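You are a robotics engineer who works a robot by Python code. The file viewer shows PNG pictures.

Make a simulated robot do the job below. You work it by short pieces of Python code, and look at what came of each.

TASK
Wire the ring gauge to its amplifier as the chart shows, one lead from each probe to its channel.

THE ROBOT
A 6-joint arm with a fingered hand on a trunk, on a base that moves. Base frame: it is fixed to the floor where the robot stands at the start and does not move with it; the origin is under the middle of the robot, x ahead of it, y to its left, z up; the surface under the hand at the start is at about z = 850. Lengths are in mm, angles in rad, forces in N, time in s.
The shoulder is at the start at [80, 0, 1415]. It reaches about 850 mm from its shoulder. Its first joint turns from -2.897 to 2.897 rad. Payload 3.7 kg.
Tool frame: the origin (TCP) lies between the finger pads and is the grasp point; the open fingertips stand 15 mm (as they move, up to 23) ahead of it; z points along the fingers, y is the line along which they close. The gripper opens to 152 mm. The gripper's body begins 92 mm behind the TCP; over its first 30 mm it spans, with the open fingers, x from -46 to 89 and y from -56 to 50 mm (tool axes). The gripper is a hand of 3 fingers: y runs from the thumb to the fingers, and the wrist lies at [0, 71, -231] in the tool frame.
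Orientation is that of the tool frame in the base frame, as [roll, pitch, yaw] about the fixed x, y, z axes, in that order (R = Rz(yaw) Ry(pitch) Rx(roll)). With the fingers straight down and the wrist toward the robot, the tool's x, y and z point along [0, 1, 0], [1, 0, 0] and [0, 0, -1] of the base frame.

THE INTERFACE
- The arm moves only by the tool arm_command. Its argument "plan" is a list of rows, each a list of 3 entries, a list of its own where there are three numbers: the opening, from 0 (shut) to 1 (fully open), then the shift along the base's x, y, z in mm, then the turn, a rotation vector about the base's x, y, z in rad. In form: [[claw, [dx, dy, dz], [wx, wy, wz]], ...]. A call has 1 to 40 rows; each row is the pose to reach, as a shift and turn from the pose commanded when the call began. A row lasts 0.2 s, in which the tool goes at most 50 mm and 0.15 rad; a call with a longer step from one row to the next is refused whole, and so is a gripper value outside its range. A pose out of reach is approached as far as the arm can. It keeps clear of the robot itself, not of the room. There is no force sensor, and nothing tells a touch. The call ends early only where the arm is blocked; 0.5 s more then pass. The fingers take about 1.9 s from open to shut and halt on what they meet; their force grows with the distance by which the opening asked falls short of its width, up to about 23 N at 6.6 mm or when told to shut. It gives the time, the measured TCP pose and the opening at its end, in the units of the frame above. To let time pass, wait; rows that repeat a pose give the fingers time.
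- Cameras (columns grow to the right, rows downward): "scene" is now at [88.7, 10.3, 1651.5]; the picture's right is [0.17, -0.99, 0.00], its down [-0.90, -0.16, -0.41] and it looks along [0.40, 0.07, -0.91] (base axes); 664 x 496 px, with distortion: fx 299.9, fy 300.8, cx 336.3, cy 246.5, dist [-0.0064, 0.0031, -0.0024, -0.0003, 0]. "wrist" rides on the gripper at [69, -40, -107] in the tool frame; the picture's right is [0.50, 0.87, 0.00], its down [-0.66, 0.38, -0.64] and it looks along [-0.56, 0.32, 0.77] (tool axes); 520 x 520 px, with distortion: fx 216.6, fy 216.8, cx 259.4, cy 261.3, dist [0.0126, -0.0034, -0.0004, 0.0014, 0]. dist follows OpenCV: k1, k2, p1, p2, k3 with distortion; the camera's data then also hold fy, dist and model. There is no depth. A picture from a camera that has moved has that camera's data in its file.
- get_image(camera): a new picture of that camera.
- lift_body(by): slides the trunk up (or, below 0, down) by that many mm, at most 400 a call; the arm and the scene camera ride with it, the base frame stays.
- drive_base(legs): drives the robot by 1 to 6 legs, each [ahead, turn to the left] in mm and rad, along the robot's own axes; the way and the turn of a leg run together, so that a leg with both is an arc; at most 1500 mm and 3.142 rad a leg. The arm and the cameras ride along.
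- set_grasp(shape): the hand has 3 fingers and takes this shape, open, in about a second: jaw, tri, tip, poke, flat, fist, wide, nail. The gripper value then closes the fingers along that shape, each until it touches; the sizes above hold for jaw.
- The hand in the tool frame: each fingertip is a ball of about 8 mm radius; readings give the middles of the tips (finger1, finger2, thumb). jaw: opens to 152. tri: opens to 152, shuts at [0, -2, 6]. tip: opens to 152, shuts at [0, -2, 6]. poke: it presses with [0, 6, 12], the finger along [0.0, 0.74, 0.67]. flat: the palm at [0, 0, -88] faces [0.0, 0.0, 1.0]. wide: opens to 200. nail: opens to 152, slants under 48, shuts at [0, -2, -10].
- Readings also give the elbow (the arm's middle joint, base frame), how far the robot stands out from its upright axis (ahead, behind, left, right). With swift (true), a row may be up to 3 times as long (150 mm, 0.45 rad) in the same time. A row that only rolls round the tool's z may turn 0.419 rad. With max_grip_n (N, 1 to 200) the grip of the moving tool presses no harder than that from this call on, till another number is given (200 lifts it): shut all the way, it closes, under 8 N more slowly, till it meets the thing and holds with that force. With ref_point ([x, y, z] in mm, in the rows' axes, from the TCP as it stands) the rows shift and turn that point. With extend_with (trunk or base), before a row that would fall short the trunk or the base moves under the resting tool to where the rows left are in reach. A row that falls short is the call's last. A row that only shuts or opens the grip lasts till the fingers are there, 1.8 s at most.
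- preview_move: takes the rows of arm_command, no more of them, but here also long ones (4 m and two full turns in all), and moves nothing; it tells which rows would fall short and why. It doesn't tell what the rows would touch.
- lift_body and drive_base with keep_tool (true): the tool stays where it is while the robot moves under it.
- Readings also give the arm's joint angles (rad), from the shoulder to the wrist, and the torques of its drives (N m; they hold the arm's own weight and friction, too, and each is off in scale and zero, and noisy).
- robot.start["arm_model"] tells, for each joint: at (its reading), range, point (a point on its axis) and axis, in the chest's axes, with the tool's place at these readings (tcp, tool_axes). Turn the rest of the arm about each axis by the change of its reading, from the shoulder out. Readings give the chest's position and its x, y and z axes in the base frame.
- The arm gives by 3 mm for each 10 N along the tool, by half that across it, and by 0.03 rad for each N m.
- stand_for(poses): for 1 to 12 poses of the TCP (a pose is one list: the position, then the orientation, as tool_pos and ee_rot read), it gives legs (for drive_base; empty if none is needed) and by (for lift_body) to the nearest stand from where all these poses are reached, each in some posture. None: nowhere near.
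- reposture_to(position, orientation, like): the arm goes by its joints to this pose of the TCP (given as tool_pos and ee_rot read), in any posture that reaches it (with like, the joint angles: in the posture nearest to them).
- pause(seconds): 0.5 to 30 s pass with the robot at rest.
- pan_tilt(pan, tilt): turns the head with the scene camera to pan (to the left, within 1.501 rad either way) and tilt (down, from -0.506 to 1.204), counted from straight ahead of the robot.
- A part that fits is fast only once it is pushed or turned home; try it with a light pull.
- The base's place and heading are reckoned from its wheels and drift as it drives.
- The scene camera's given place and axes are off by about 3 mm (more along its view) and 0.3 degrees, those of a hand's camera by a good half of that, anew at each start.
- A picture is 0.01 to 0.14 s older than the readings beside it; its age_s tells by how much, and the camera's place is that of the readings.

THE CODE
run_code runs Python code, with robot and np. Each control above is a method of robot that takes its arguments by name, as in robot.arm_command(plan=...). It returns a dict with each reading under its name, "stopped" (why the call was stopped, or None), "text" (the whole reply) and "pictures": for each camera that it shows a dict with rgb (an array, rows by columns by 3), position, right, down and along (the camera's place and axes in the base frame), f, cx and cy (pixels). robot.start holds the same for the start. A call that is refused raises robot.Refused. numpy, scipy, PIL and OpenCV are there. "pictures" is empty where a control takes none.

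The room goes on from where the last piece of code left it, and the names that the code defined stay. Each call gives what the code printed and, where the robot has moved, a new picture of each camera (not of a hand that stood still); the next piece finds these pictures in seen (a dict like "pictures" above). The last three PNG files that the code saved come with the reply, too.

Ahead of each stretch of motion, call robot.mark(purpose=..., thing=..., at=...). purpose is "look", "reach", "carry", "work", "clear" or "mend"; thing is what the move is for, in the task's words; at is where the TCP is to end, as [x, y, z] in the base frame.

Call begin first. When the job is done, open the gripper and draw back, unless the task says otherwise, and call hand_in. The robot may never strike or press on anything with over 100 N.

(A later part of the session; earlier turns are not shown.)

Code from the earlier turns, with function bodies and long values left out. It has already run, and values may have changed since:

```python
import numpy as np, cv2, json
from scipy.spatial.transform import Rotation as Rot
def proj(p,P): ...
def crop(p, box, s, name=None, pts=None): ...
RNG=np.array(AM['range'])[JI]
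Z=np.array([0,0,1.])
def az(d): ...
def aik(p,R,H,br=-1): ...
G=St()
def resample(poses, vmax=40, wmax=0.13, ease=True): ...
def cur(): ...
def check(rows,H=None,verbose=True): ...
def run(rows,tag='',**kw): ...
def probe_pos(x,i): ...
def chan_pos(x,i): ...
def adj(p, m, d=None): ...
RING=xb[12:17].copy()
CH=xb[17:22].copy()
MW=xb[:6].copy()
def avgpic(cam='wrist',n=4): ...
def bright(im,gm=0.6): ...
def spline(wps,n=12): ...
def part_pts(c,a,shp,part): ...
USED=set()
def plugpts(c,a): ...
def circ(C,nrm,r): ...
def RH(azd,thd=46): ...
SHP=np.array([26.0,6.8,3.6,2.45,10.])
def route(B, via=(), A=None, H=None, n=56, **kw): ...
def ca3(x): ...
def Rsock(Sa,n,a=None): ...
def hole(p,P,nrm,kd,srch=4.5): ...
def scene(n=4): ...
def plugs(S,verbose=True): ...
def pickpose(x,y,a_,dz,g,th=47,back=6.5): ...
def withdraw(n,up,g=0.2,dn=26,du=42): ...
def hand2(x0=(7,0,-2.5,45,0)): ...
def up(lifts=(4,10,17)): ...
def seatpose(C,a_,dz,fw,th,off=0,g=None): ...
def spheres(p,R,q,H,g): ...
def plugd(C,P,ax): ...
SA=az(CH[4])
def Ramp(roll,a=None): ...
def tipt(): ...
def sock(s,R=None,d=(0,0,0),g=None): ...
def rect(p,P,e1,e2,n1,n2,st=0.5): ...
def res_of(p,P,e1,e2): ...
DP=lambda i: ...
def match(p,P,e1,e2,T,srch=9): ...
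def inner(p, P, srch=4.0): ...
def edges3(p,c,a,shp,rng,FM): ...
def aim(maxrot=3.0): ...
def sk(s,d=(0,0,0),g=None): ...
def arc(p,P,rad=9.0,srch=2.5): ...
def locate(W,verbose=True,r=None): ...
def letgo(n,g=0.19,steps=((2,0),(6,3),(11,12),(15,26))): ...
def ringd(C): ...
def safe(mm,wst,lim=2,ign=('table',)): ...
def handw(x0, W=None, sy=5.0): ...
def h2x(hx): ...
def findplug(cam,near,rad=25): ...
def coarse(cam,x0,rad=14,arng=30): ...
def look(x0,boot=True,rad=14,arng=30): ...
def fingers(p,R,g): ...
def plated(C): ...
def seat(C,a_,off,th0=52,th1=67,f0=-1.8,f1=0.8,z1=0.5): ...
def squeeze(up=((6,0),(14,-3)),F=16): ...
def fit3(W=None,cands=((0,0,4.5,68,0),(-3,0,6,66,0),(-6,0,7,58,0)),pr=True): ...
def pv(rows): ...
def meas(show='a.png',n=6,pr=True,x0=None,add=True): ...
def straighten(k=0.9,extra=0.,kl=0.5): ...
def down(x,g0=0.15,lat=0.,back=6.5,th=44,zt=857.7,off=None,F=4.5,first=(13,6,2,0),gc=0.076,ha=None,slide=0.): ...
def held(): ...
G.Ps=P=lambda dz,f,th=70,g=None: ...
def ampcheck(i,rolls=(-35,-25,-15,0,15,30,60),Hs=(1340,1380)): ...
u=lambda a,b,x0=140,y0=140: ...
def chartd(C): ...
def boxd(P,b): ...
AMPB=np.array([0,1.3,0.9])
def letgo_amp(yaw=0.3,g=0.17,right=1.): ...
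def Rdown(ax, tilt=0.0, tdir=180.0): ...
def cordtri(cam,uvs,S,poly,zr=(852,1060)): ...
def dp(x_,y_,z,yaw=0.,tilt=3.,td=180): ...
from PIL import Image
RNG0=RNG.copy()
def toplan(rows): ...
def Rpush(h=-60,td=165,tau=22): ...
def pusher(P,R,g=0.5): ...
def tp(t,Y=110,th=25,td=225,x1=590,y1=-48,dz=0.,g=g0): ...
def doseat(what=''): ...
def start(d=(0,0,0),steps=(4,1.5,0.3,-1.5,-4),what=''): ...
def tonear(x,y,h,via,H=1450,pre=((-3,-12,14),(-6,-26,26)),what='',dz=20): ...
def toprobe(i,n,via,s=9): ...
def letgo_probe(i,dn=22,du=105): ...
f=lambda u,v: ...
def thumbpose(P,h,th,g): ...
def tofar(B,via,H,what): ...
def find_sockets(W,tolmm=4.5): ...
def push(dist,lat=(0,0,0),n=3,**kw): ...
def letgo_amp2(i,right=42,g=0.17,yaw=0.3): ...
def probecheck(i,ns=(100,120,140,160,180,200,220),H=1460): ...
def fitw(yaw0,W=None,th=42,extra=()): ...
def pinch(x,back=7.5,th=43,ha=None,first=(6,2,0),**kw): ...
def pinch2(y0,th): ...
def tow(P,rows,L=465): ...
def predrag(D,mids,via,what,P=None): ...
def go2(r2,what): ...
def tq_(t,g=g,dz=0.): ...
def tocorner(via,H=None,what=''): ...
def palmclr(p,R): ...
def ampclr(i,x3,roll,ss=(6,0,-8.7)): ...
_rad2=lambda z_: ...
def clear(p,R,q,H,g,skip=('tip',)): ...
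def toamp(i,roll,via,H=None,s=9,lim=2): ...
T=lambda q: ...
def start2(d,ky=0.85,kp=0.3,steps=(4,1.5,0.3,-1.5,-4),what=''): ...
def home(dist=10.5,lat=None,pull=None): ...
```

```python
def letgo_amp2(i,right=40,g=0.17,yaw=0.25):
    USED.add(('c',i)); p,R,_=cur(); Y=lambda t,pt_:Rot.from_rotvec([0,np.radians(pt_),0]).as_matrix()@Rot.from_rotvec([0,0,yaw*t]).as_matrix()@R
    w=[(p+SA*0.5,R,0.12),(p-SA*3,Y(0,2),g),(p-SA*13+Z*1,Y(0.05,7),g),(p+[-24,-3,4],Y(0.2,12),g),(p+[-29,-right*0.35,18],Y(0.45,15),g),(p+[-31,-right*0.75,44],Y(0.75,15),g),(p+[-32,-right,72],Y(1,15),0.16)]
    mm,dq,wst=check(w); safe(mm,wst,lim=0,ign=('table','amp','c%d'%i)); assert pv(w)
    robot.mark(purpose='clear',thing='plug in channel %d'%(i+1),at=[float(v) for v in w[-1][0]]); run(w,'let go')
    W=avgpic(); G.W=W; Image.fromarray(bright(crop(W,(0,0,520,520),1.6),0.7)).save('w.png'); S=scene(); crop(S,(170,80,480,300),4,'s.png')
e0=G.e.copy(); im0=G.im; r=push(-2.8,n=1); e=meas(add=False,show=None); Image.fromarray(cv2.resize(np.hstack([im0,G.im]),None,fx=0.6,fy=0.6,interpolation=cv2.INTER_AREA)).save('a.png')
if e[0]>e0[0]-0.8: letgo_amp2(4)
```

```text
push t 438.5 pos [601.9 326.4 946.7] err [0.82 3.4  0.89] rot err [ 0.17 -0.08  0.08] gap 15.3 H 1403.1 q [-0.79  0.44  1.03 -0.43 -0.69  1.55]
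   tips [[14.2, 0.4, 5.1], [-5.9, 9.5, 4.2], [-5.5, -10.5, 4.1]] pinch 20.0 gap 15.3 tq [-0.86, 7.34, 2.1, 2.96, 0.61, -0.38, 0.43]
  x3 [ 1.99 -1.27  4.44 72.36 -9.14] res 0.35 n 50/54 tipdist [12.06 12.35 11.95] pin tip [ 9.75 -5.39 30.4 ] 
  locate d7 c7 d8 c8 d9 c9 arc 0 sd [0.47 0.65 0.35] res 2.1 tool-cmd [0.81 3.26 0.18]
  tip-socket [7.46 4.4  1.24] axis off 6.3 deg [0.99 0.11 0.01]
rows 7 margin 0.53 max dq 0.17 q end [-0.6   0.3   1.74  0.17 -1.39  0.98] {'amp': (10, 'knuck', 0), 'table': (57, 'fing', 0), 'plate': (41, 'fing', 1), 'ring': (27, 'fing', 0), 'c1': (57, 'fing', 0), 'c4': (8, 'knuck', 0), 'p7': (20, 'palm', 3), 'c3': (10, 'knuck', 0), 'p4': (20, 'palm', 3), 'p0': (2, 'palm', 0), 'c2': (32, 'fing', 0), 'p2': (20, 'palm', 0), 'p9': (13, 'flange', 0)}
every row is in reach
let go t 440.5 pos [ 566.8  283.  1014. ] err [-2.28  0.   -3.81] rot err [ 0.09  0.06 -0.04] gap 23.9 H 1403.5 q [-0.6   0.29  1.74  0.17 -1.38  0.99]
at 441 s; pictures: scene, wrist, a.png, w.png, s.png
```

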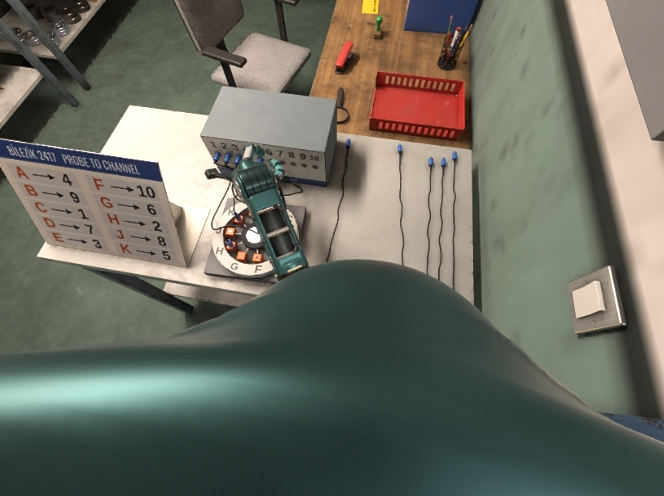

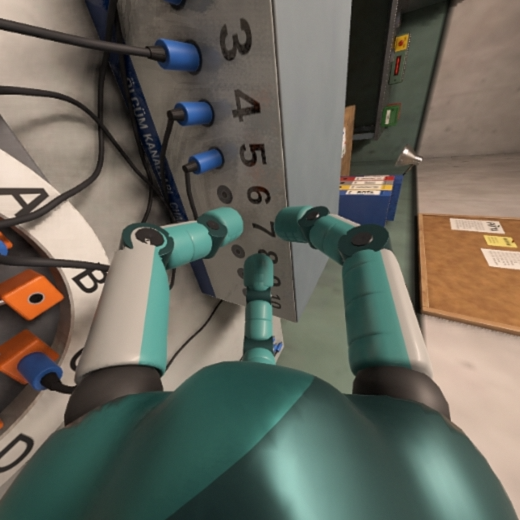

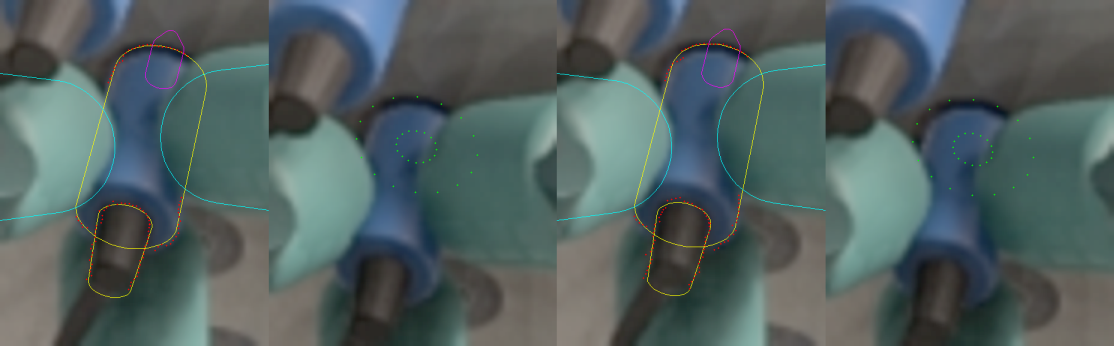

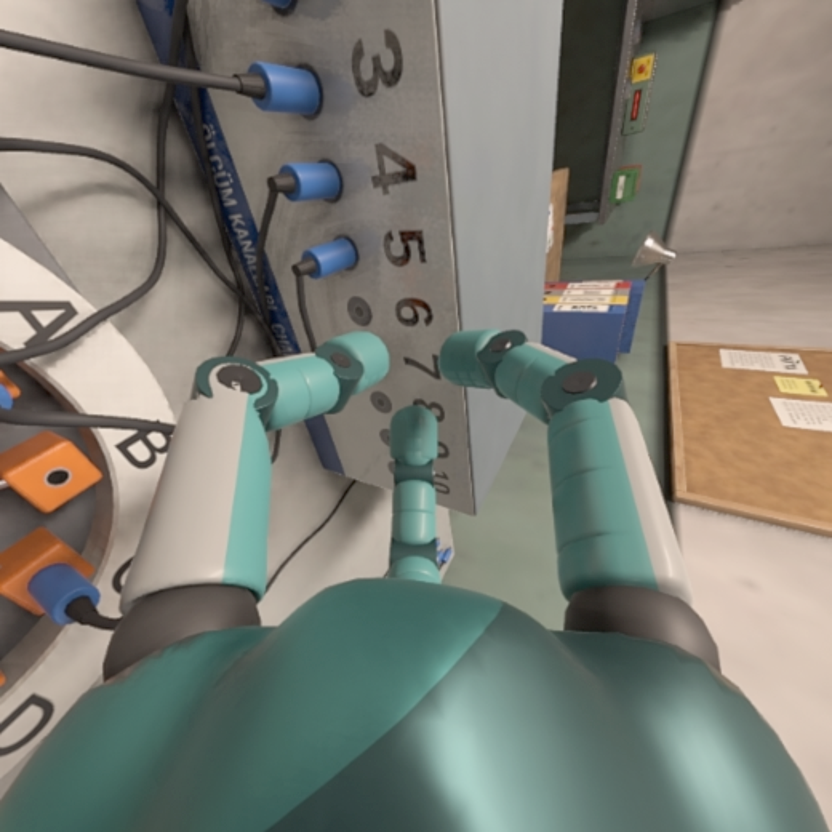

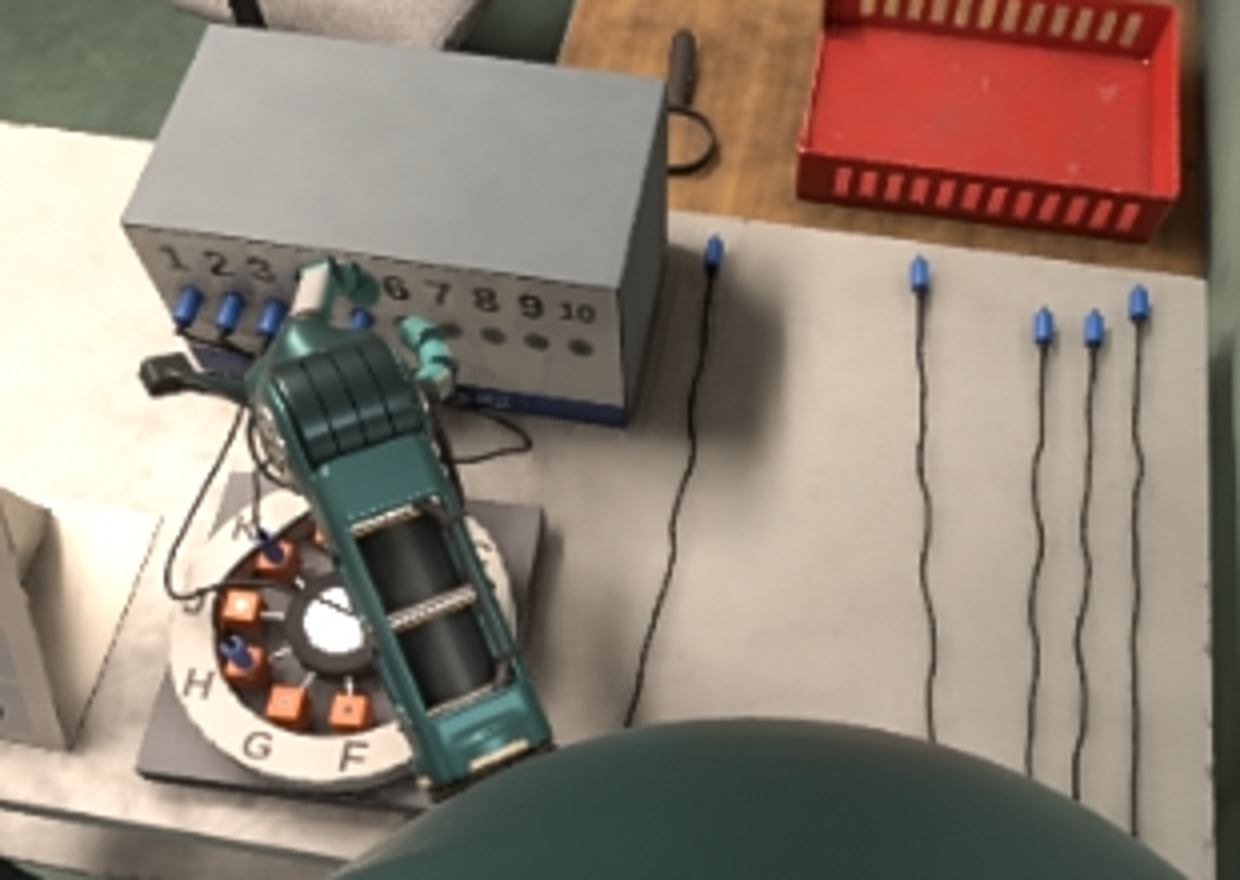

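```python
def standout(W,items,name='a.png'):
    cam=adj(W,MW); ims=[]
    for kd,j in items:
        P_,ax=(probe_pos(RING,j),-Z) if kd=='p' else (chan_pos(CH,j)+AMPB*0,SA)
        uv=proj(cam,P_-ax*14); h=int(cam['f']*32/np.linalg.norm(P_-cam['position']))+2; box=(int(uv[0])-h,int(uv[1])-h,int(uv[0])+h,int(uv[1])+h); s=340/(2*h)
        im=bright(crop(cam,box,s),0.7).copy()[:338,:338]; T=lambda q:np.round((np.atleast_2d(q)-box[:2]+.5)*s-.5).astype(np.int32)
        for k in range(2): cv2.polylines(im,[cv2.convexHull(T(proj(cam,part_pts(P_-ax*13,ax,SHP,k))))],True,(255,255,0),1)
        if kd=='c':
            for q in T(proj(cam,circ(P_,ax,9)[::3])): cv2.circle(im,tuple(int(z) for z in q),1,(0,255,0),-1)
        ims.append(im)
    Image.fromarray(np.hstack(ims)).save(name)
standout(G.W,[('c',2),('c',3),('c',4)])
```

```text
at 441 s; pictures: a.png
```

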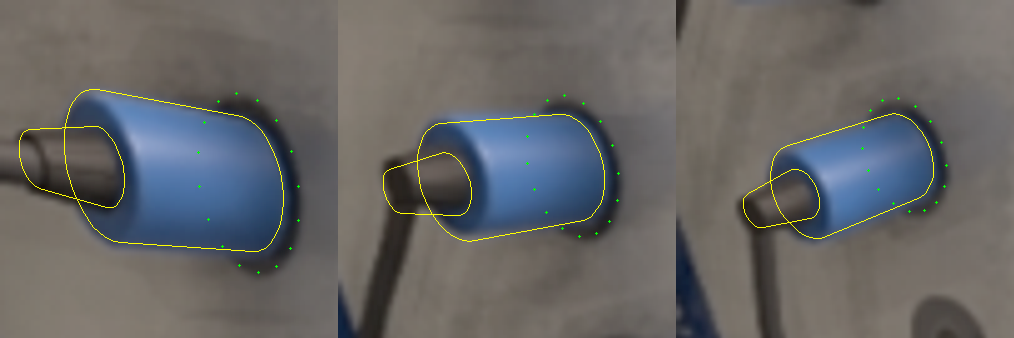

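```python
c0_,a0=ca3([0,0,4,73,-4]); tp0=plugpts(c0_,a0)
probecheck(6,ns=(130,145,160,175,190,205,220,235),H=1460)
for H in (1440,1460):
    print(H,[(h,[round(float(aik(*pickpose(342,-128,h,dz,0.15,th=42)[:2],H)[1]),2) for dz in (0,18)]) for h in (176,182,186)])
    for p in ((150,-150,935),(115,-150,935),(115,-180,935),(130,-150,980)):
        print('  ',p,[(h,th,round(float(aik(np.array(p,float),RH(h,th),H)[1]),2)) for h in (160,170,180) for th in (36,48)])
```

```text
G 130 m -0.16 / -0.52 [-0.41 -2.17 -0.16]  g0.00 nb 12.6 g0.19 nb 12.1 {'ring': (10, 'knuck')}
G 145 m -0.13 / -0.43 [-0.59 -2.14 -0.45]  g0.00 nb 6.9 g0.19 nb 4.7 {'ring': (10, 'knuck')}
G 160 m -0.05 / -0.30 [-0.72 -2.05 -0.71]  g0.00 nb 3.1 g0.19 nb -3.0 {'ring': (10, 'knuck')}
G 175 m 0.08 / -0.15 [-0.81 -1.92 -0.95]  g0.00 nb 3.7 g0.19 nb -4.1 {'ring': (10, 'knuck')}
G 190 m 0.25 / 0.02 [-0.84 -1.76 -1.17]  g0.00 nb 7.3 g0.19 nb 2.4 {'ring': (10, 'knuck')}
G 205 m 0.44 / 0.19 [-0.82 -1.57 -1.39]  g0.00 nb 12.1 g0.19 nb 8.7 {'ring': (10, 'knuck')}
G 220 m 0.65 / 0.37 [-0.74 -1.36 -1.63]  g0.00 nb 17.4 g0.19 nb 15.8 {'ring': (10, 'knuck')}
G 235 m 0.83 / 0.52 [-0.59 -1.16 -1.91]  g0.00 nb 22.5 g0.19 nb 22.3 {'ring': (10, 'knuck')}
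1440 [(176, [0.33, 0.27]), (182, [0.36, 0.3]), (186, [0.38, 0.32])]
   (150, -150, 935) [(160, 36, 0.14), (160, 48, 0.05), (170, 36, 0.19), (170, 48, 0.11), (180, 36, 0.11), (180, 48, 0.08)]
   (115, -150, 935) [(160, 36, 0.21), (160, 48, 0.1), (170, 36, 0.13), (170, 48, 0.1), (180, 36, 0.05), (180, 48, 0.05)]
   (115, -180, 935) [(160, 36, 0.12), (160, 48, 0.09), (170, 36, 0.03), (170, 48, 0.02), (180, 36, -0.07), (180, 48, -0.05)]
   (130, -150, 980) [(160, 36, 0.04), (160, 48, -0.05), (170, 36, 0.04), (170, 48, -0.01), (180, 36, -0.03), (180, 48, -0.06)]
1460 [(176, [0.41, 0.34]), (182, [0.44, 0.37]), (186, [0.45, 0.39])]
   (150, -150, 935) [(160, 36, 0.21), (160, 48, 0.1), (170, 36, 0.24), (170, 48, 0.16), (180, 36, 0.16), (180, 48, 0.14)]
   (115, -150, 935) [(160, 36, 0.25), (160, 48, 0.16), (170, 36, 0.18), (170, 48, 0.15), (180, 36, 0.1), (180, 48, 0.1)]
   (115, -180, 935) [(160, 36, 0.16), (160, 48, 0.14), (170, 36, 0.07), (170, 48, 0.07), (180, 36, -0.02), (180, 48, -0.0)]
   (130, -150, 980) [(160, 36, 0.1), (160, 48, 0.0), (170, 36, 0.1), (170, 48, 0.05), (180, 36, 0.02), (180, 48, -0.0)]
at 441 s; pictures: none, as the robot has not moved
```

```python
tonear(344,-129,184,[(510,160,1090),(430,-40,1030)],H=1458,pre=(),what='plug of the lead for probe G',dz=17)
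x,im=look([342,-128,186]); Image.fromarray(im).save('a.png'); S=scene(); crop(S,(170,80,480,300),4,'s.png')
```

```text
rows 26 margin 0.13 max dq 0.21 q end [ 0.14  0.35  1.07 -0.65 -1.63 -2.51] {'table': (17, 'knuck', 25), 'p4': (20, 'palm', 0)}
lift None [-3.18  1.5  -3.01] 1456.5 [-0.6   0.29  1.74  0.17 -1.38  0.99]
every row is in reach
over t 447.3 pos [ 345.8 -127.9  883.4] err [-2.95  0.77 -1.54] rot err [-0.03  0.09  0.23] gap 22.1 H 1456.5 q [ 0.14  0.34  1.08 -0.65 -1.63 -2.52]
   tips [[19.7, -0.3, 5.7], [-9.7, 17.0, 6.2], [-9.9, -17.6, 5.7]] pinch 34.6 gap 22.1 tq [1.5, 8.98, 1.93, 3.63, -0.43, -0.19, 0.14]
  coarse [ 343.77 -128.41  189.94] lying [ 343.81 -128.24  186.59] res 0.32 n 82 implied-cmd [-3.02  0.63 -1.9 ]
at 447 s; pictures: scene, wrist, a.png, s.png
```

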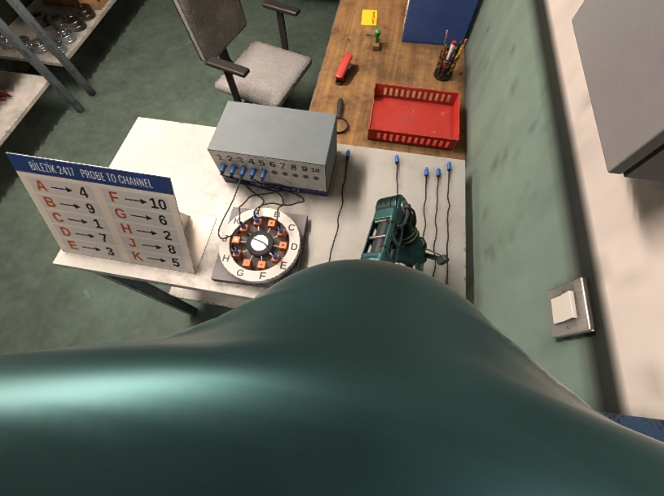

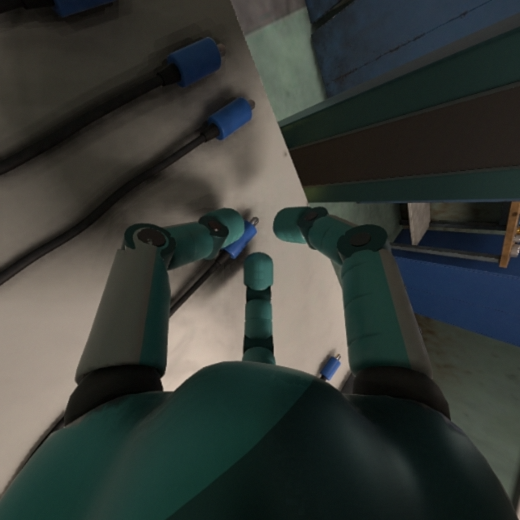

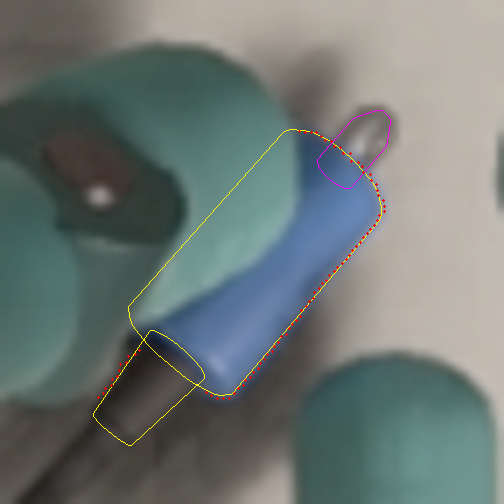

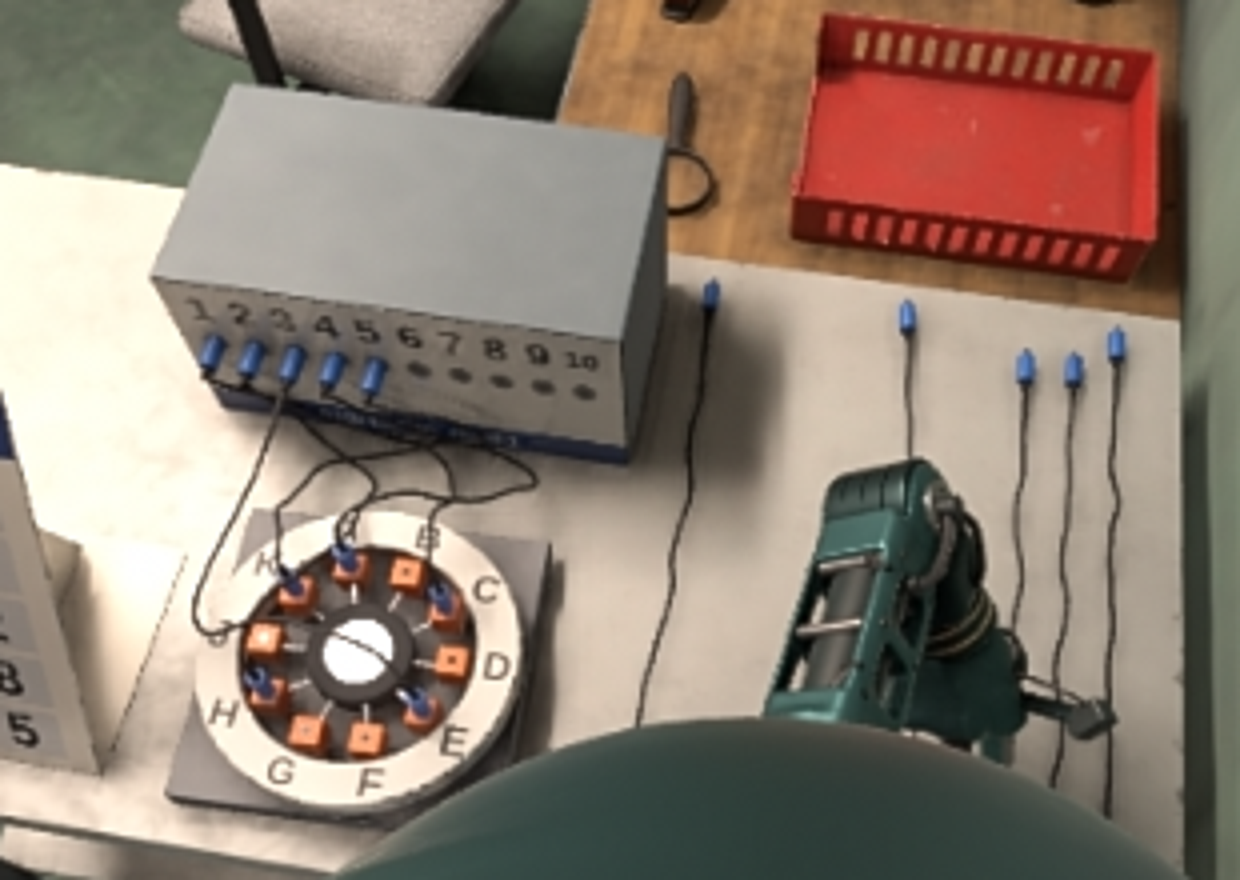

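```python
pinch(x,back=7.7,th=42,ha=185,first=(10,5,2,0))
g=G.g
for D_,h in (((110,-160,940),168),((85,-160,940),165)):
    D=(np.array(D_,float),RH(h,40),g); r1=resample(spline([cur(),(np.array([290,-135,915.]),RH(180,41),g),D]),vmax=34); mm,dq,wst=check(r1); print(tow((817,-76),[cur()]+r1),pv(r1))
```

```text
pinch t 449.2 pos [ 349.9 -130.   868.3] err [-2.85 -1.86 -1.15] rot err [ 0.03 -0.06  0.23] gap 17.5 H 1456.5 q [ 0.14  0.34  1.05 -0.65 -1.56 -2.49]
   tips [[10.4, -0.2, 2.9], [-7.9, 13.5, 5.0], [-6.5, -12.1, 5.5]] pinch 25.6 gap 17.5 tq [0.25, 7.44, 2.02, 2.83, 0.54, 0.37, 0.32]
  x3 [-9.98  0.45  9.05 38.56 -2.96] res 0.25 n 35/25 tipdist [15.11 13.21 12.64] delta -2.3 back 7.4 pin [13.88 -1.13 25.02]
lift t 450.2 pos [ 348.8 -127.9  883.6] err [-3.95  0.24 -2.85] rot err [ 0.21 -0.12  0.17] gap 16.5 H 1456.4 q [ 0.14  0.31  1.14 -0.65 -1.62 -2.53]
   tips [[11.5, -0.2, 3.9], [-7.7, 13.8, 5.2], [-6.7, -13.1, 5.1]] pinch 26.9 gap 16.5 tq [0.9, 8.92, 2.16, 3.51, -0.66, -0.34, 0.1]
  x3 [-11.95   0.4   11.    40.05  -2.74] res 0.16 n 43/41 tipdist [16.67 13.93 13.9 ] delta -3.7 back 7.9 pin [12.9  -1.15 26.89]
rows 9 margin 0.12 max dq 0.19 q end [ 0.66 -0.28  2.06 -0.66 -1.72 -2.88] {'table': (28, 'knuck', 0)}
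every row is in reach
(array([ 564., -105.]), 7) True
rows 10 margin 0.09 max dq 0.19 q end [ 0.76 -0.32  2.09 -0.66 -1.68 -2.92] {'table': (28, 'knuck', 0)}
every row is in reach
(array([ 539., -107.]), 7) True
at 450 s; pictures: scene, wrist, a.png
```

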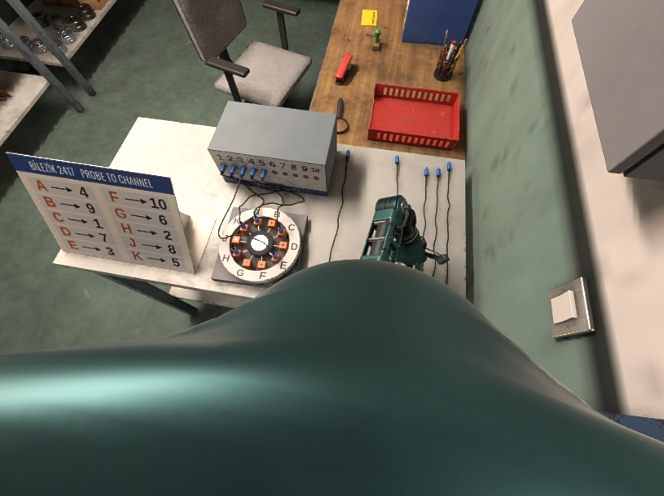

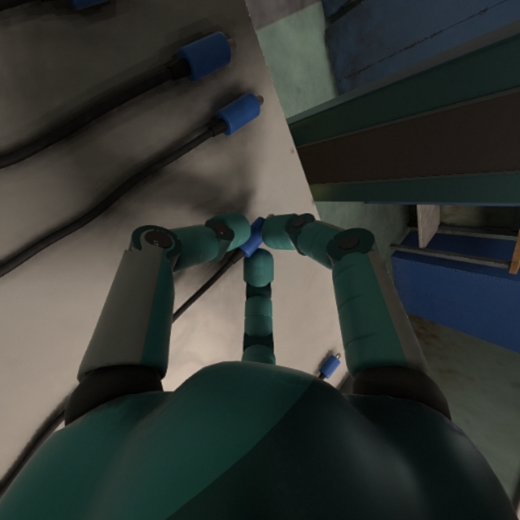

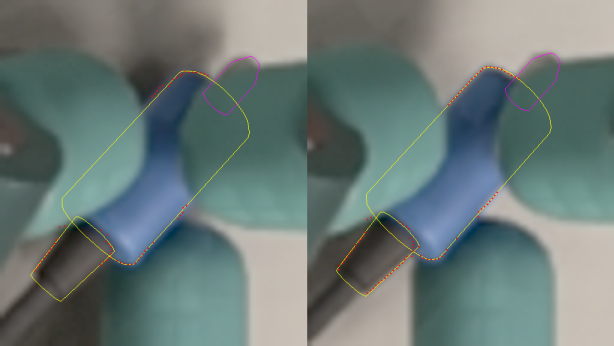

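```python
r2=predrag((np.array([112,-152,940.]),RH(168,40),g),[(np.array([290,-133,915.]),RH(180,41),g)],[(270,-140,1005),(460,-40,1055),(590,95,1052)],'lead for probe G',P=(817,-76))
```

```text
rows 9 margin 0.15 max dq 0.19 q end [ 0.62 -0.29  2.07 -0.67 -1.74 -2.85] {'table': (28, 'knuck', 0)}
rows 24 margin 0.13 max dq 0.19 q end [ 0.04  0.52  1.3   0.79 -1.82  0.24] {'amp': (18, 'knuck', 23)}
every row is in reach
expect (array([ 567., -103.]), 6)
draw t 452.4 pos [ 109.3 -150.1  935.4] err [-2.7  1.9 -4.6] rot err [ 0.01 -0.08  0.15] gap 15.7 H 1456.4 q [ 0.62 -0.3   2.06 -0.66 -1.72 -2.84]
  px [448.6 165.5] at 817 -255 az -2
  px [222.6 167.6] at 678 507 az 11
  px [232.4 169.2] at 677 472 az 8
  px [242.3 170.6] at 677 437 az 3
  px [425.8 171.3] at 779 -179 az -2
  px [252.3 172. ] at 677 402 az 6
  px [437.7 171.6] at 785 -219 az -3
  px [262.8 173.8] at 676 364 az 6
  px [400.6 223.6] at 564 -112 az 6
  px [234.9 250.3] at 389 372 az 46
  px [274.3 255.1] at 394 251 az 27
  x3 [-16.66   1.58  15.47  26.62  -8.12] res 0.26 n 54/22 tipdist [14.58 14.01 13.92] delta -4.3 back 7.1 pin [16.05 -3.64 22.4 ]
at 452 s; pictures: scene, wrist, s.png, b.png
```

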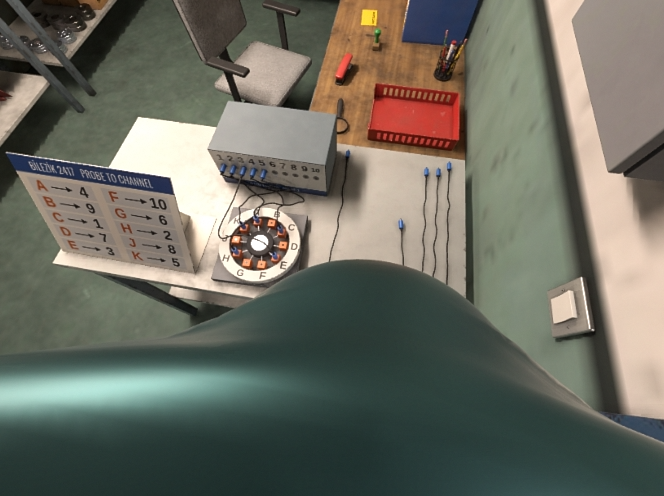

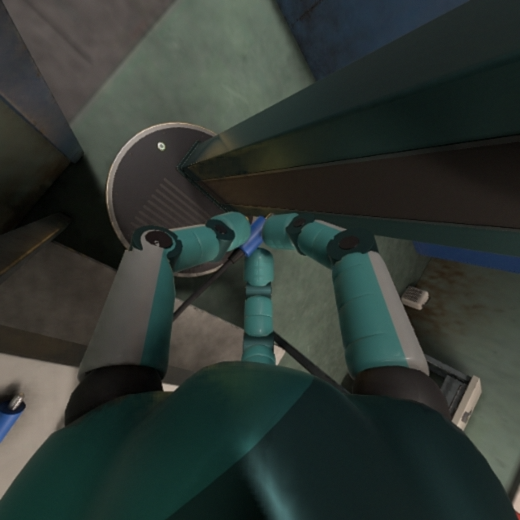

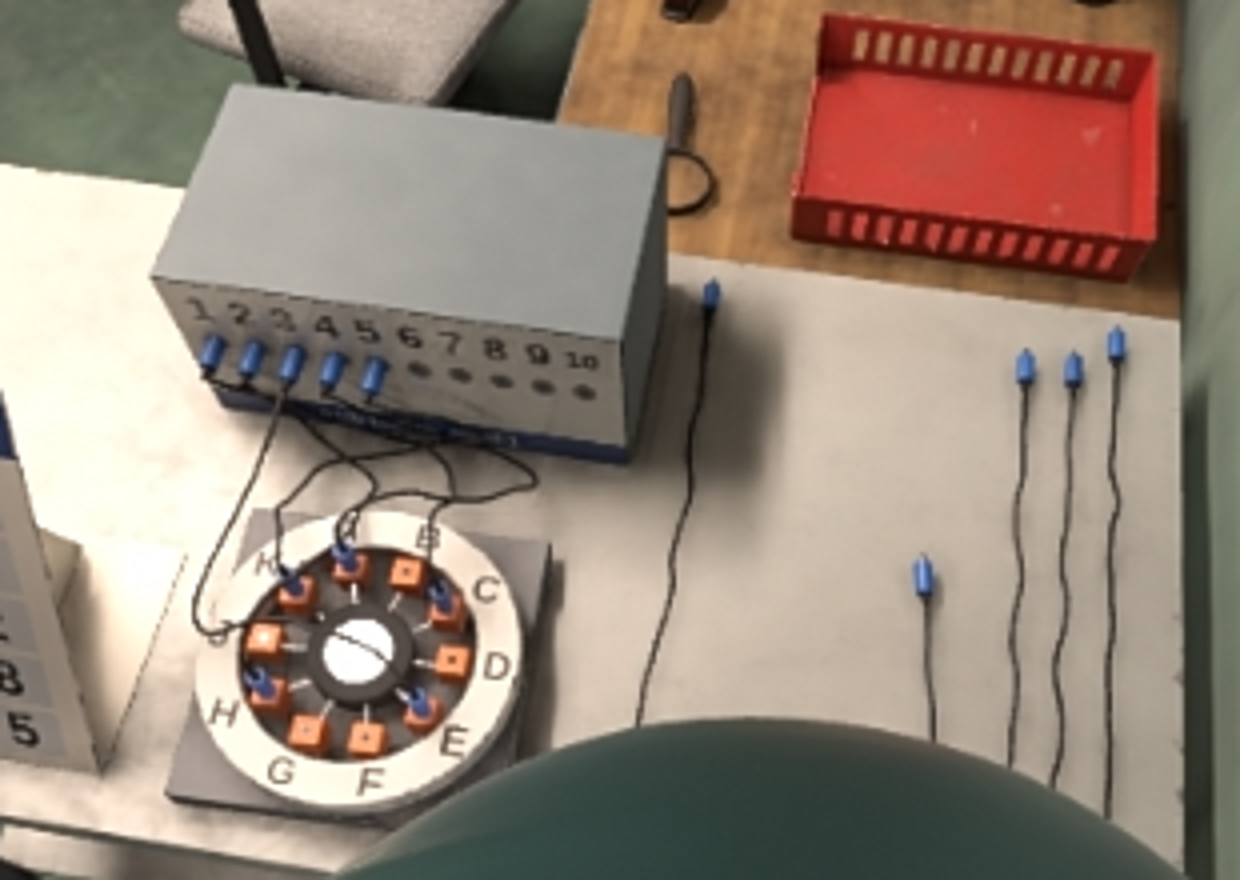

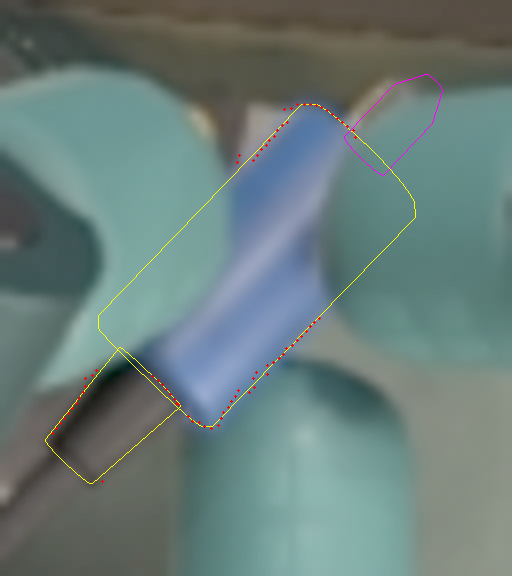

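```python
G.x3=np.array([-12.5,0.5,11.5,37,-3.])
go2(r2,'plug of the lead for probe G')
```

```text
to corner t 457.7 pos [ 623.2  133.5 1036.6] err [-2.82  0.71 -2.09] rot err [0.23 0.   0.06] gap 12.9 H 1456.4 q [ 0.04  0.52  1.3   0.79 -1.82  0.23]
   tips [[10.4, -0.4, 4.4], [-7.7, 13.8, 5.2], [-6.6, -11.9, 5.8]] pinch 25.7 gap 12.9 tq [1.03, 10.61, 2.22, 4.33, 1.09, 0.31, 0.04]
  x3 [-13.92   0.69  13.2   36.84   0.54] res 0.50 n 47/32 tipdist [15.92 13.79 13.41] delta -4.4 back 8.1 pin [13.84  1.02 26.8 ]
[-2.89 -1.26 -1.74]
at 458 s; pictures: scene, wrist, b.png
```

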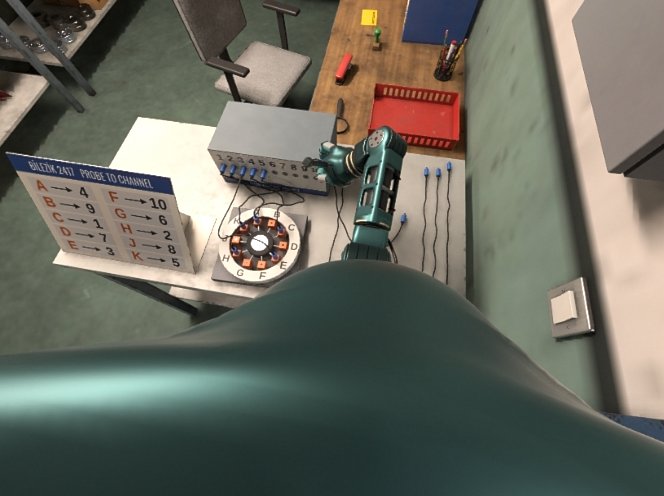

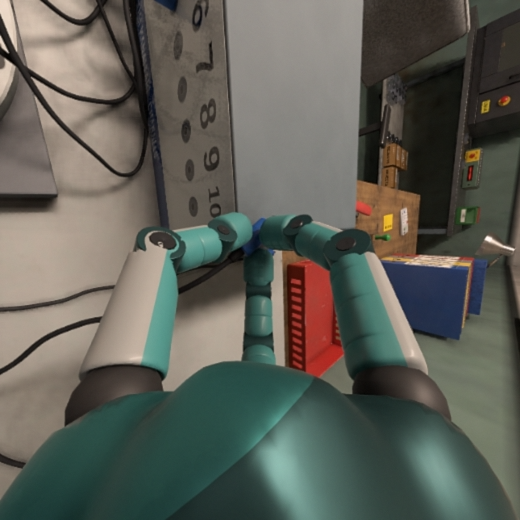

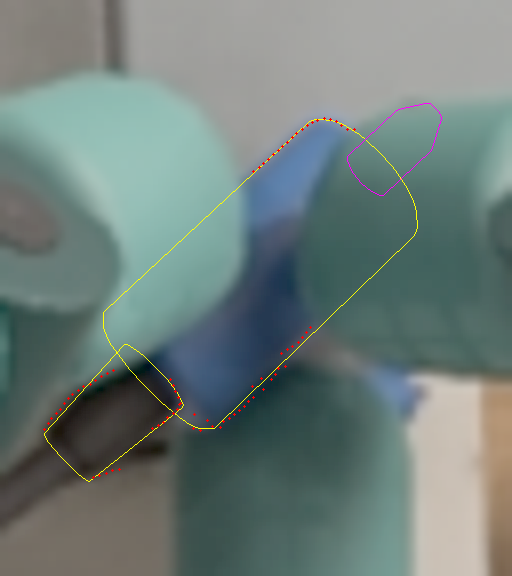

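```python
OFFS=np.array([-2.7,0.2,-0.7])
doseat('plug of the lead for probe G')
a0=G.a.copy(); tp0=tipt(); probecheck(6,ns=(190,200,210,220),H=G.H)
S=scene(); plugs(S); crop(S,(170,80,480,300),4,'s.png')
```

```text
touch t 458.6 pos [ 624.6  134.1 1029.2] err [-1.44  0.19 -0.48] rot err [ 0.2  -0.43 -0.03] gap 12.4 H 1456.0 q [ 0.04  0.5   1.28  0.79 -1.78  0.19]
press t 460.1 pos [ 621.5  133.9 1017.2] err [-4.43  0.08 -2.49] rot err [-0.31 -0.1  -0.1 ] gap 13.7 H 1456.6 q [ 0.1   0.4   1.22  0.95 -1.57 -0.1 ]
   tips [[16.6, -0.6, 7.6], [-6.5, 12.3, 5.8], [-7.5, -12.6, 6.5]] pinch 25.0 gap 13.7 tq [1.57, 8.97, 1.92, 3.08, 0.99, 0.28, 0.11]
  x3 [ 1.32 -0.21  5.23 68.14 -4.47] res 0.23 n 71/51 tipdist [13.61 14.2  15.14] pin tip [11.24 -2.3  30.73] 
squeeze t 461.9 pos [ 621.1  133.3 1032.1] err [-2.54  1.41 -2.29] rot err [-0.21  0.02 -0.13] gap 14.0 H 1456.6 q [ 0.1   0.39  1.29  0.95 -1.61 -0.05]
   tips [[13.3, -0.0, 6.1], [-6.1, 10.8, 4.7], [-6.8, -11.9, 4.9]] pinch 22.7 gap 14.0 tq [0.02, 10.32, 1.95, 4.21, 1.39, 0.54, 0.06]
  x3 [ 1.44 -0.23  4.18 73.02 -4.8 ] res 0.23 n 50/53 tipdist [11.29 12.71 14.1 ] pin tip [ 8.91 -2.38 30.47] 
G 190 m 0.25 / 0.02 [-0.83 -1.76 -1.19]  g0.00 nb 7.0 g0.19 nb 2.0 {'ring': (10, 'knuck')}
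G 200 m 0.38 / 0.13 [-0.82 -1.63 -1.33]  g0.00 nb 9.9 g0.19 nb 5.9 {'ring': (10, 'knuck')}
G 210 m 0.51 / 0.25 [-0.78 -1.5  -1.48]  g0.00 nb 13.2 g0.19 nb 10.4 {'ring': (10, 'knuck')}
G 220 m 0.65 / 0.36 [-0.72 -1.36 -1.64]  g0.00 nb 16.6 g0.19 nb 15.1 {'ring': (10, 'knuck')}
  px [448.6 165.5] at 817 -255 az -2
  px [222.7 167.5] at 678 507 az 7
  px [232.6 169.1] at 678 472 az 3
  px [242.7 170.3] at 678 436 az 1
  px [426.2 171.4] at 779 -180 az 0
  px [252.6 172. ] at 677 401 az -2
  px [438.3 171.6] at 785 -221 az 2
  px [262.9 173.5] at 677 364 az 5
  px [423.6 223.4] at 577 -182 az -1
at 462 s; pictures: scene, wrist, a.png, s.png
```

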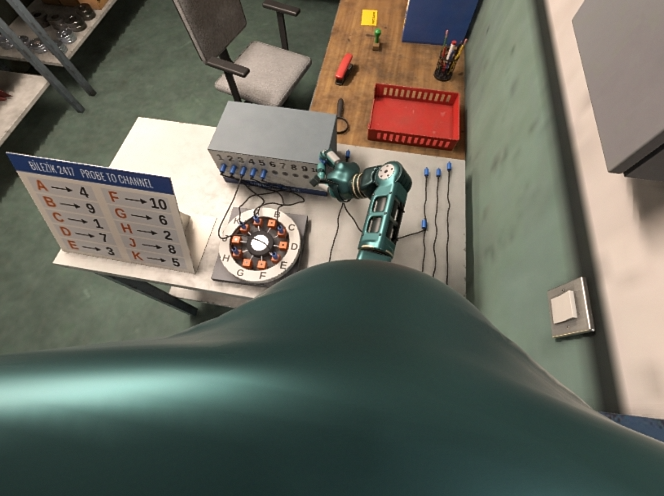

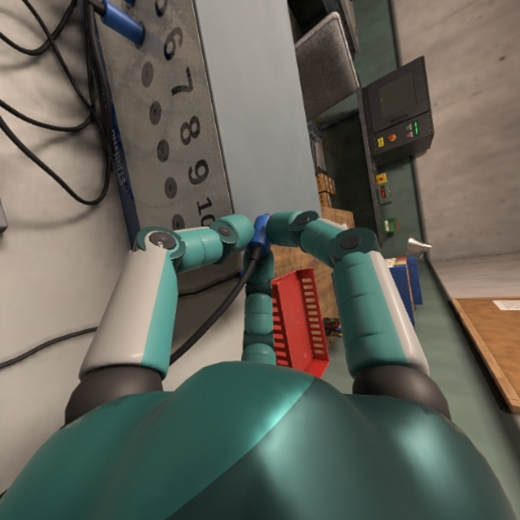

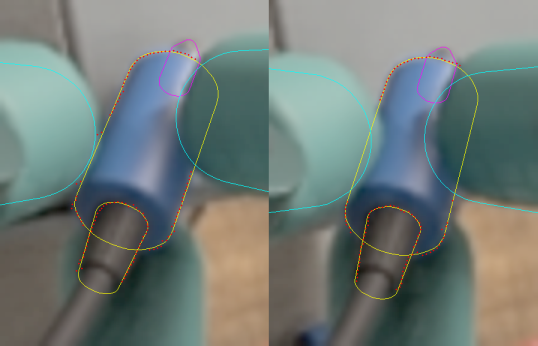

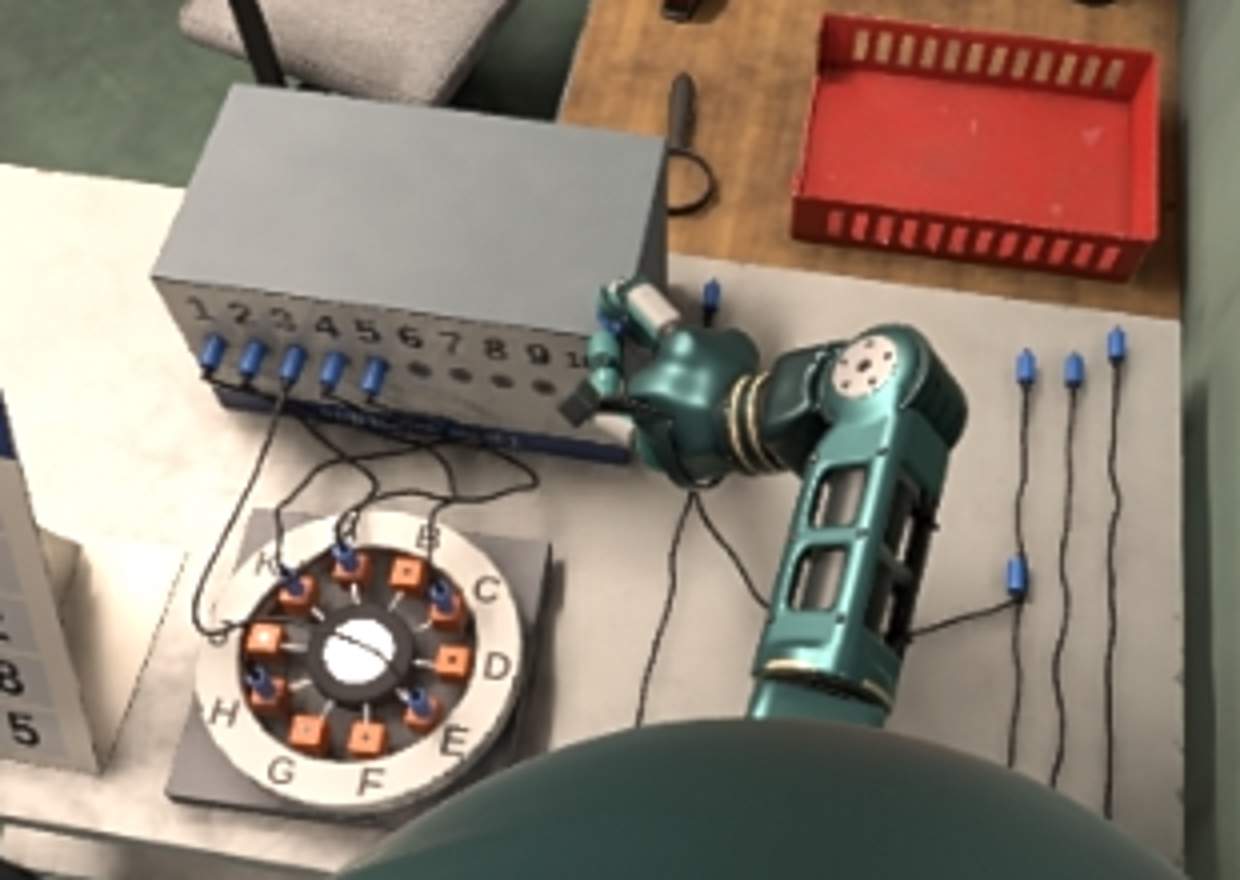

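```python
import inspect
a0=G.a; tp0=tipt(); print(a0,tp0,G.H,cur())
probecheck(6,(140,160,180,190,200,210,220,240),G.H)
S=scene(); plugs(S); Image.fromarray(S['rgb']).resize((1328,992),Image.LANCZOS).save('s.png')
```

```text
[0.29 0.07 0.95] [ 8.48  2.32 30.59] 1456.6 (array([ 623.64,  131.89, 1034.39]), array([[-0.08,  0.69,  0.72],
       [ 0.58, -0.55,  0.6 ],
       [ 0.81,  0.47, -0.36]]), 0.0)
G 140 m -0.17 / -0.47 [-0.54 -2.17 -0.37]  g0.00 nb 9.8 g0.19 nb 8.2 {'ring': (10, 'knuck')}
G 160 m -0.05 / -0.30 [-0.73 -2.06 -0.73]  g0.00 nb 3.8 g0.19 nb -2.2 {'ring': (10, 'knuck')}
G 180 m 0.14 / -0.10 [-0.82 -1.87 -1.04]  g0.00 nb 4.2 g0.19 nb -2.6 {'ring': (10, 'knuck')}
G 190 m 0.25 / 0.02 [-0.83 -1.76 -1.19]  g0.00 nb 7.0 g0.19 nb 2.0 {'ring': (10, 'knuck')}
G 200 m 0.38 / 0.13 [-0.82 -1.63 -1.33]  g0.00 nb 9.9 g0.19 nb 5.9 {'ring': (10, 'knuck')}
G 210 m 0.51 / 0.25 [-0.78 -1.5  -1.48]  g0.00 nb 13.2 g0.19 nb 10.4 {'ring': (10, 'knuck')}
G 220 m 0.65 / 0.36 [-0.72 -1.36 -1.64]  g0.00 nb 16.6 g0.19 nb 15.1 {'ring': (10, 'knuck')}
G 240 m 0.81 / 0.50 [-0.49 -1.11 -2.04]  g0.00 nb 20.4 g0.19 nb 19.7 {'ring': (10, 'knuck')}
  px [448.6 165.5] at 817 -255 az -2
  px [222.6 167.6] at 678 507 az 11
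  px [232.6 169.1] at 678 472 az 3
  px [242.7 170.3] at 678 436 az 1
  px [426.2 171.4] at 779 -180 az 0
  px [252.5 172.1] at 677 401 az 3
  px [438.2 171.5] at 785 -221 az -0
  px [263.  173.5] at 677 364 az 5
  px [423.6 223.4] at 577 -182 az -1
at 462 s; pictures: s.png
```

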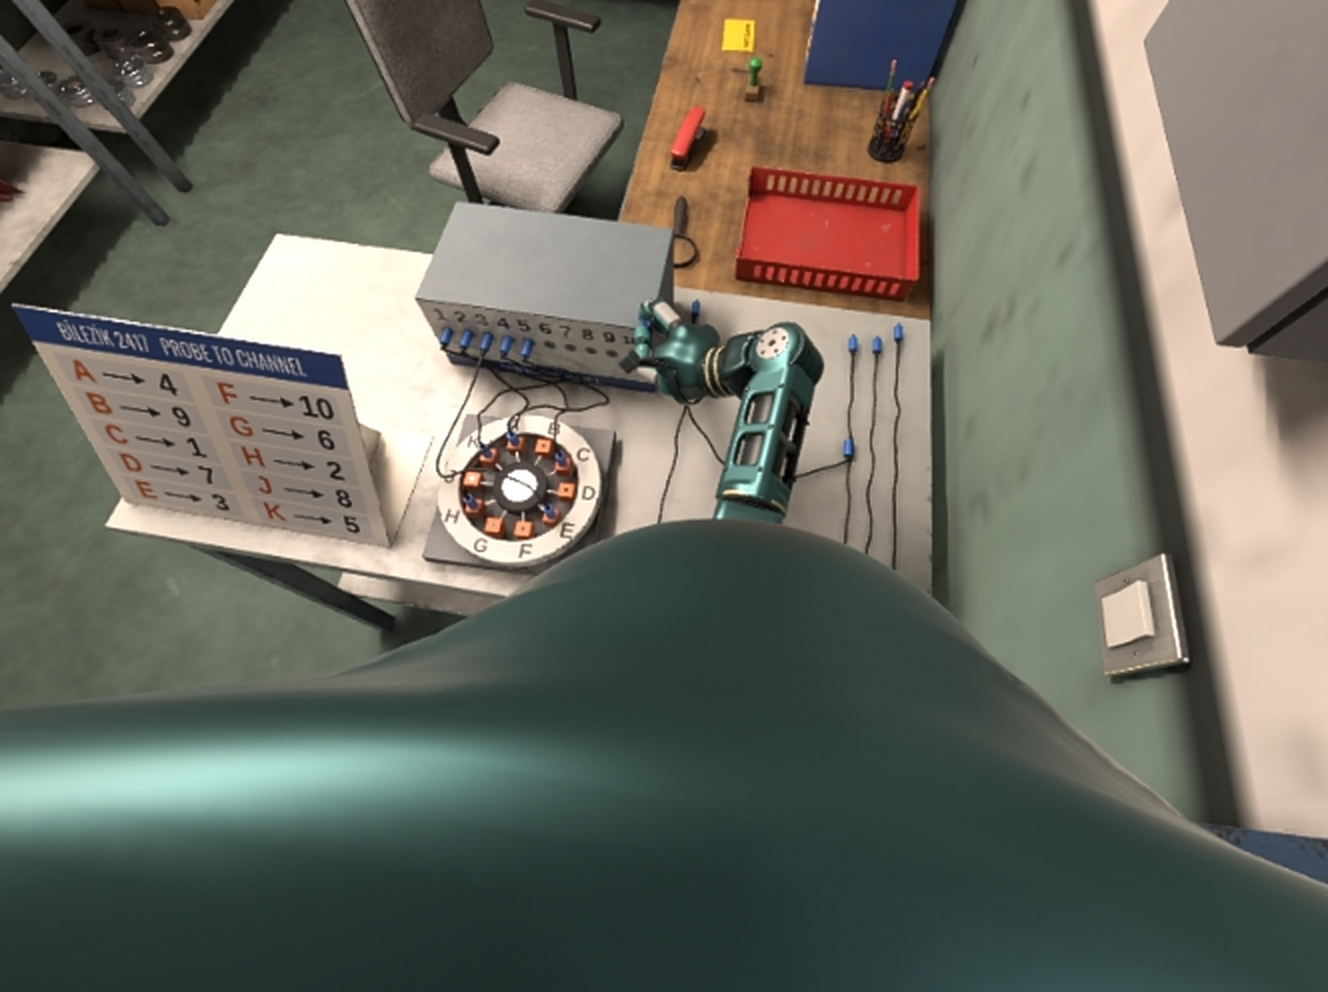

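```python
G.S=probe_pos(RING,6); G.Sa=-Z; G.Rs=Rsock(-Z,az(215)); B=sock(9); print(B[0])
RNG[1,0]=-0.42
for via in ([(520,200,1055),(400,280,1035)],[(565,250,1075),(450,335,1070),(365,330,1020)],[(575,270,1085),(480,360,1085),(375,340,1030)]):
    rows=resample(route(B,via=list(via)+[B[0]+[0,0,40]]),wmax=0.14); mm,dq,wst=check(rows)
    print(via,tow((577,-182),[cur()]+rows),tow((577,-182),[cur()]+rows,L=440))
RNG[:]=RNG0
crop(S,(190,140,470,300),5,'s.png')
```

```text
[345.98 312.38 937.4 ]
rows 24 margin 0.13 max dq 0.09 q end [-1.07  0.09  1.73 -0.75 -1.48 -1.61] {'amp': (15, 'knuck', 0), 'plate': (51, 'knuck', 23), 'ring': (31, 'knuck', 23), 'p7': (19, 'knuck', 23), 'p4': (48, 'fing', 23)}
[(520, 200, 1055), (400, 280, 1035)] (array([544., -90.]), -64) (array([538., -64.]), -63)
rows 24 margin 0.13 max dq 0.10 q end [-1.07  0.09  1.73 -0.75 -1.48 -1.61] {'amp': (13, 'knuck', 0), 'plate': (51, 'knuck', 23), 'ring': (31, 'knuck', 23), 'p7': (19, 'knuck', 23), 'p4': (48, 'fing', 23)}
[(565, 250, 1075), (450, 335, 1070), (365, 330, 1020)] (array([562., -57.]), -60) (array([561., -28.]), -58)
rows 24 margin 0.13 max dq 0.10 q end [-1.07  0.09  1.73 -0.75 -1.48 -1.61] {'amp': (14, 'knuck', 0), 'plate': (51, 'knuck', 23), 'ring': (31, 'knuck', 23), 'p7': (19, 'knuck', 23), 'p4': (48, 'fing', 23)}
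[(575, 270, 1085), (480, 360, 1085), (375, 340, 1030)] (array([568., -34.]), -57) (array([568.,  -4.]), -55)
at 462 s; pictures: s.png
```

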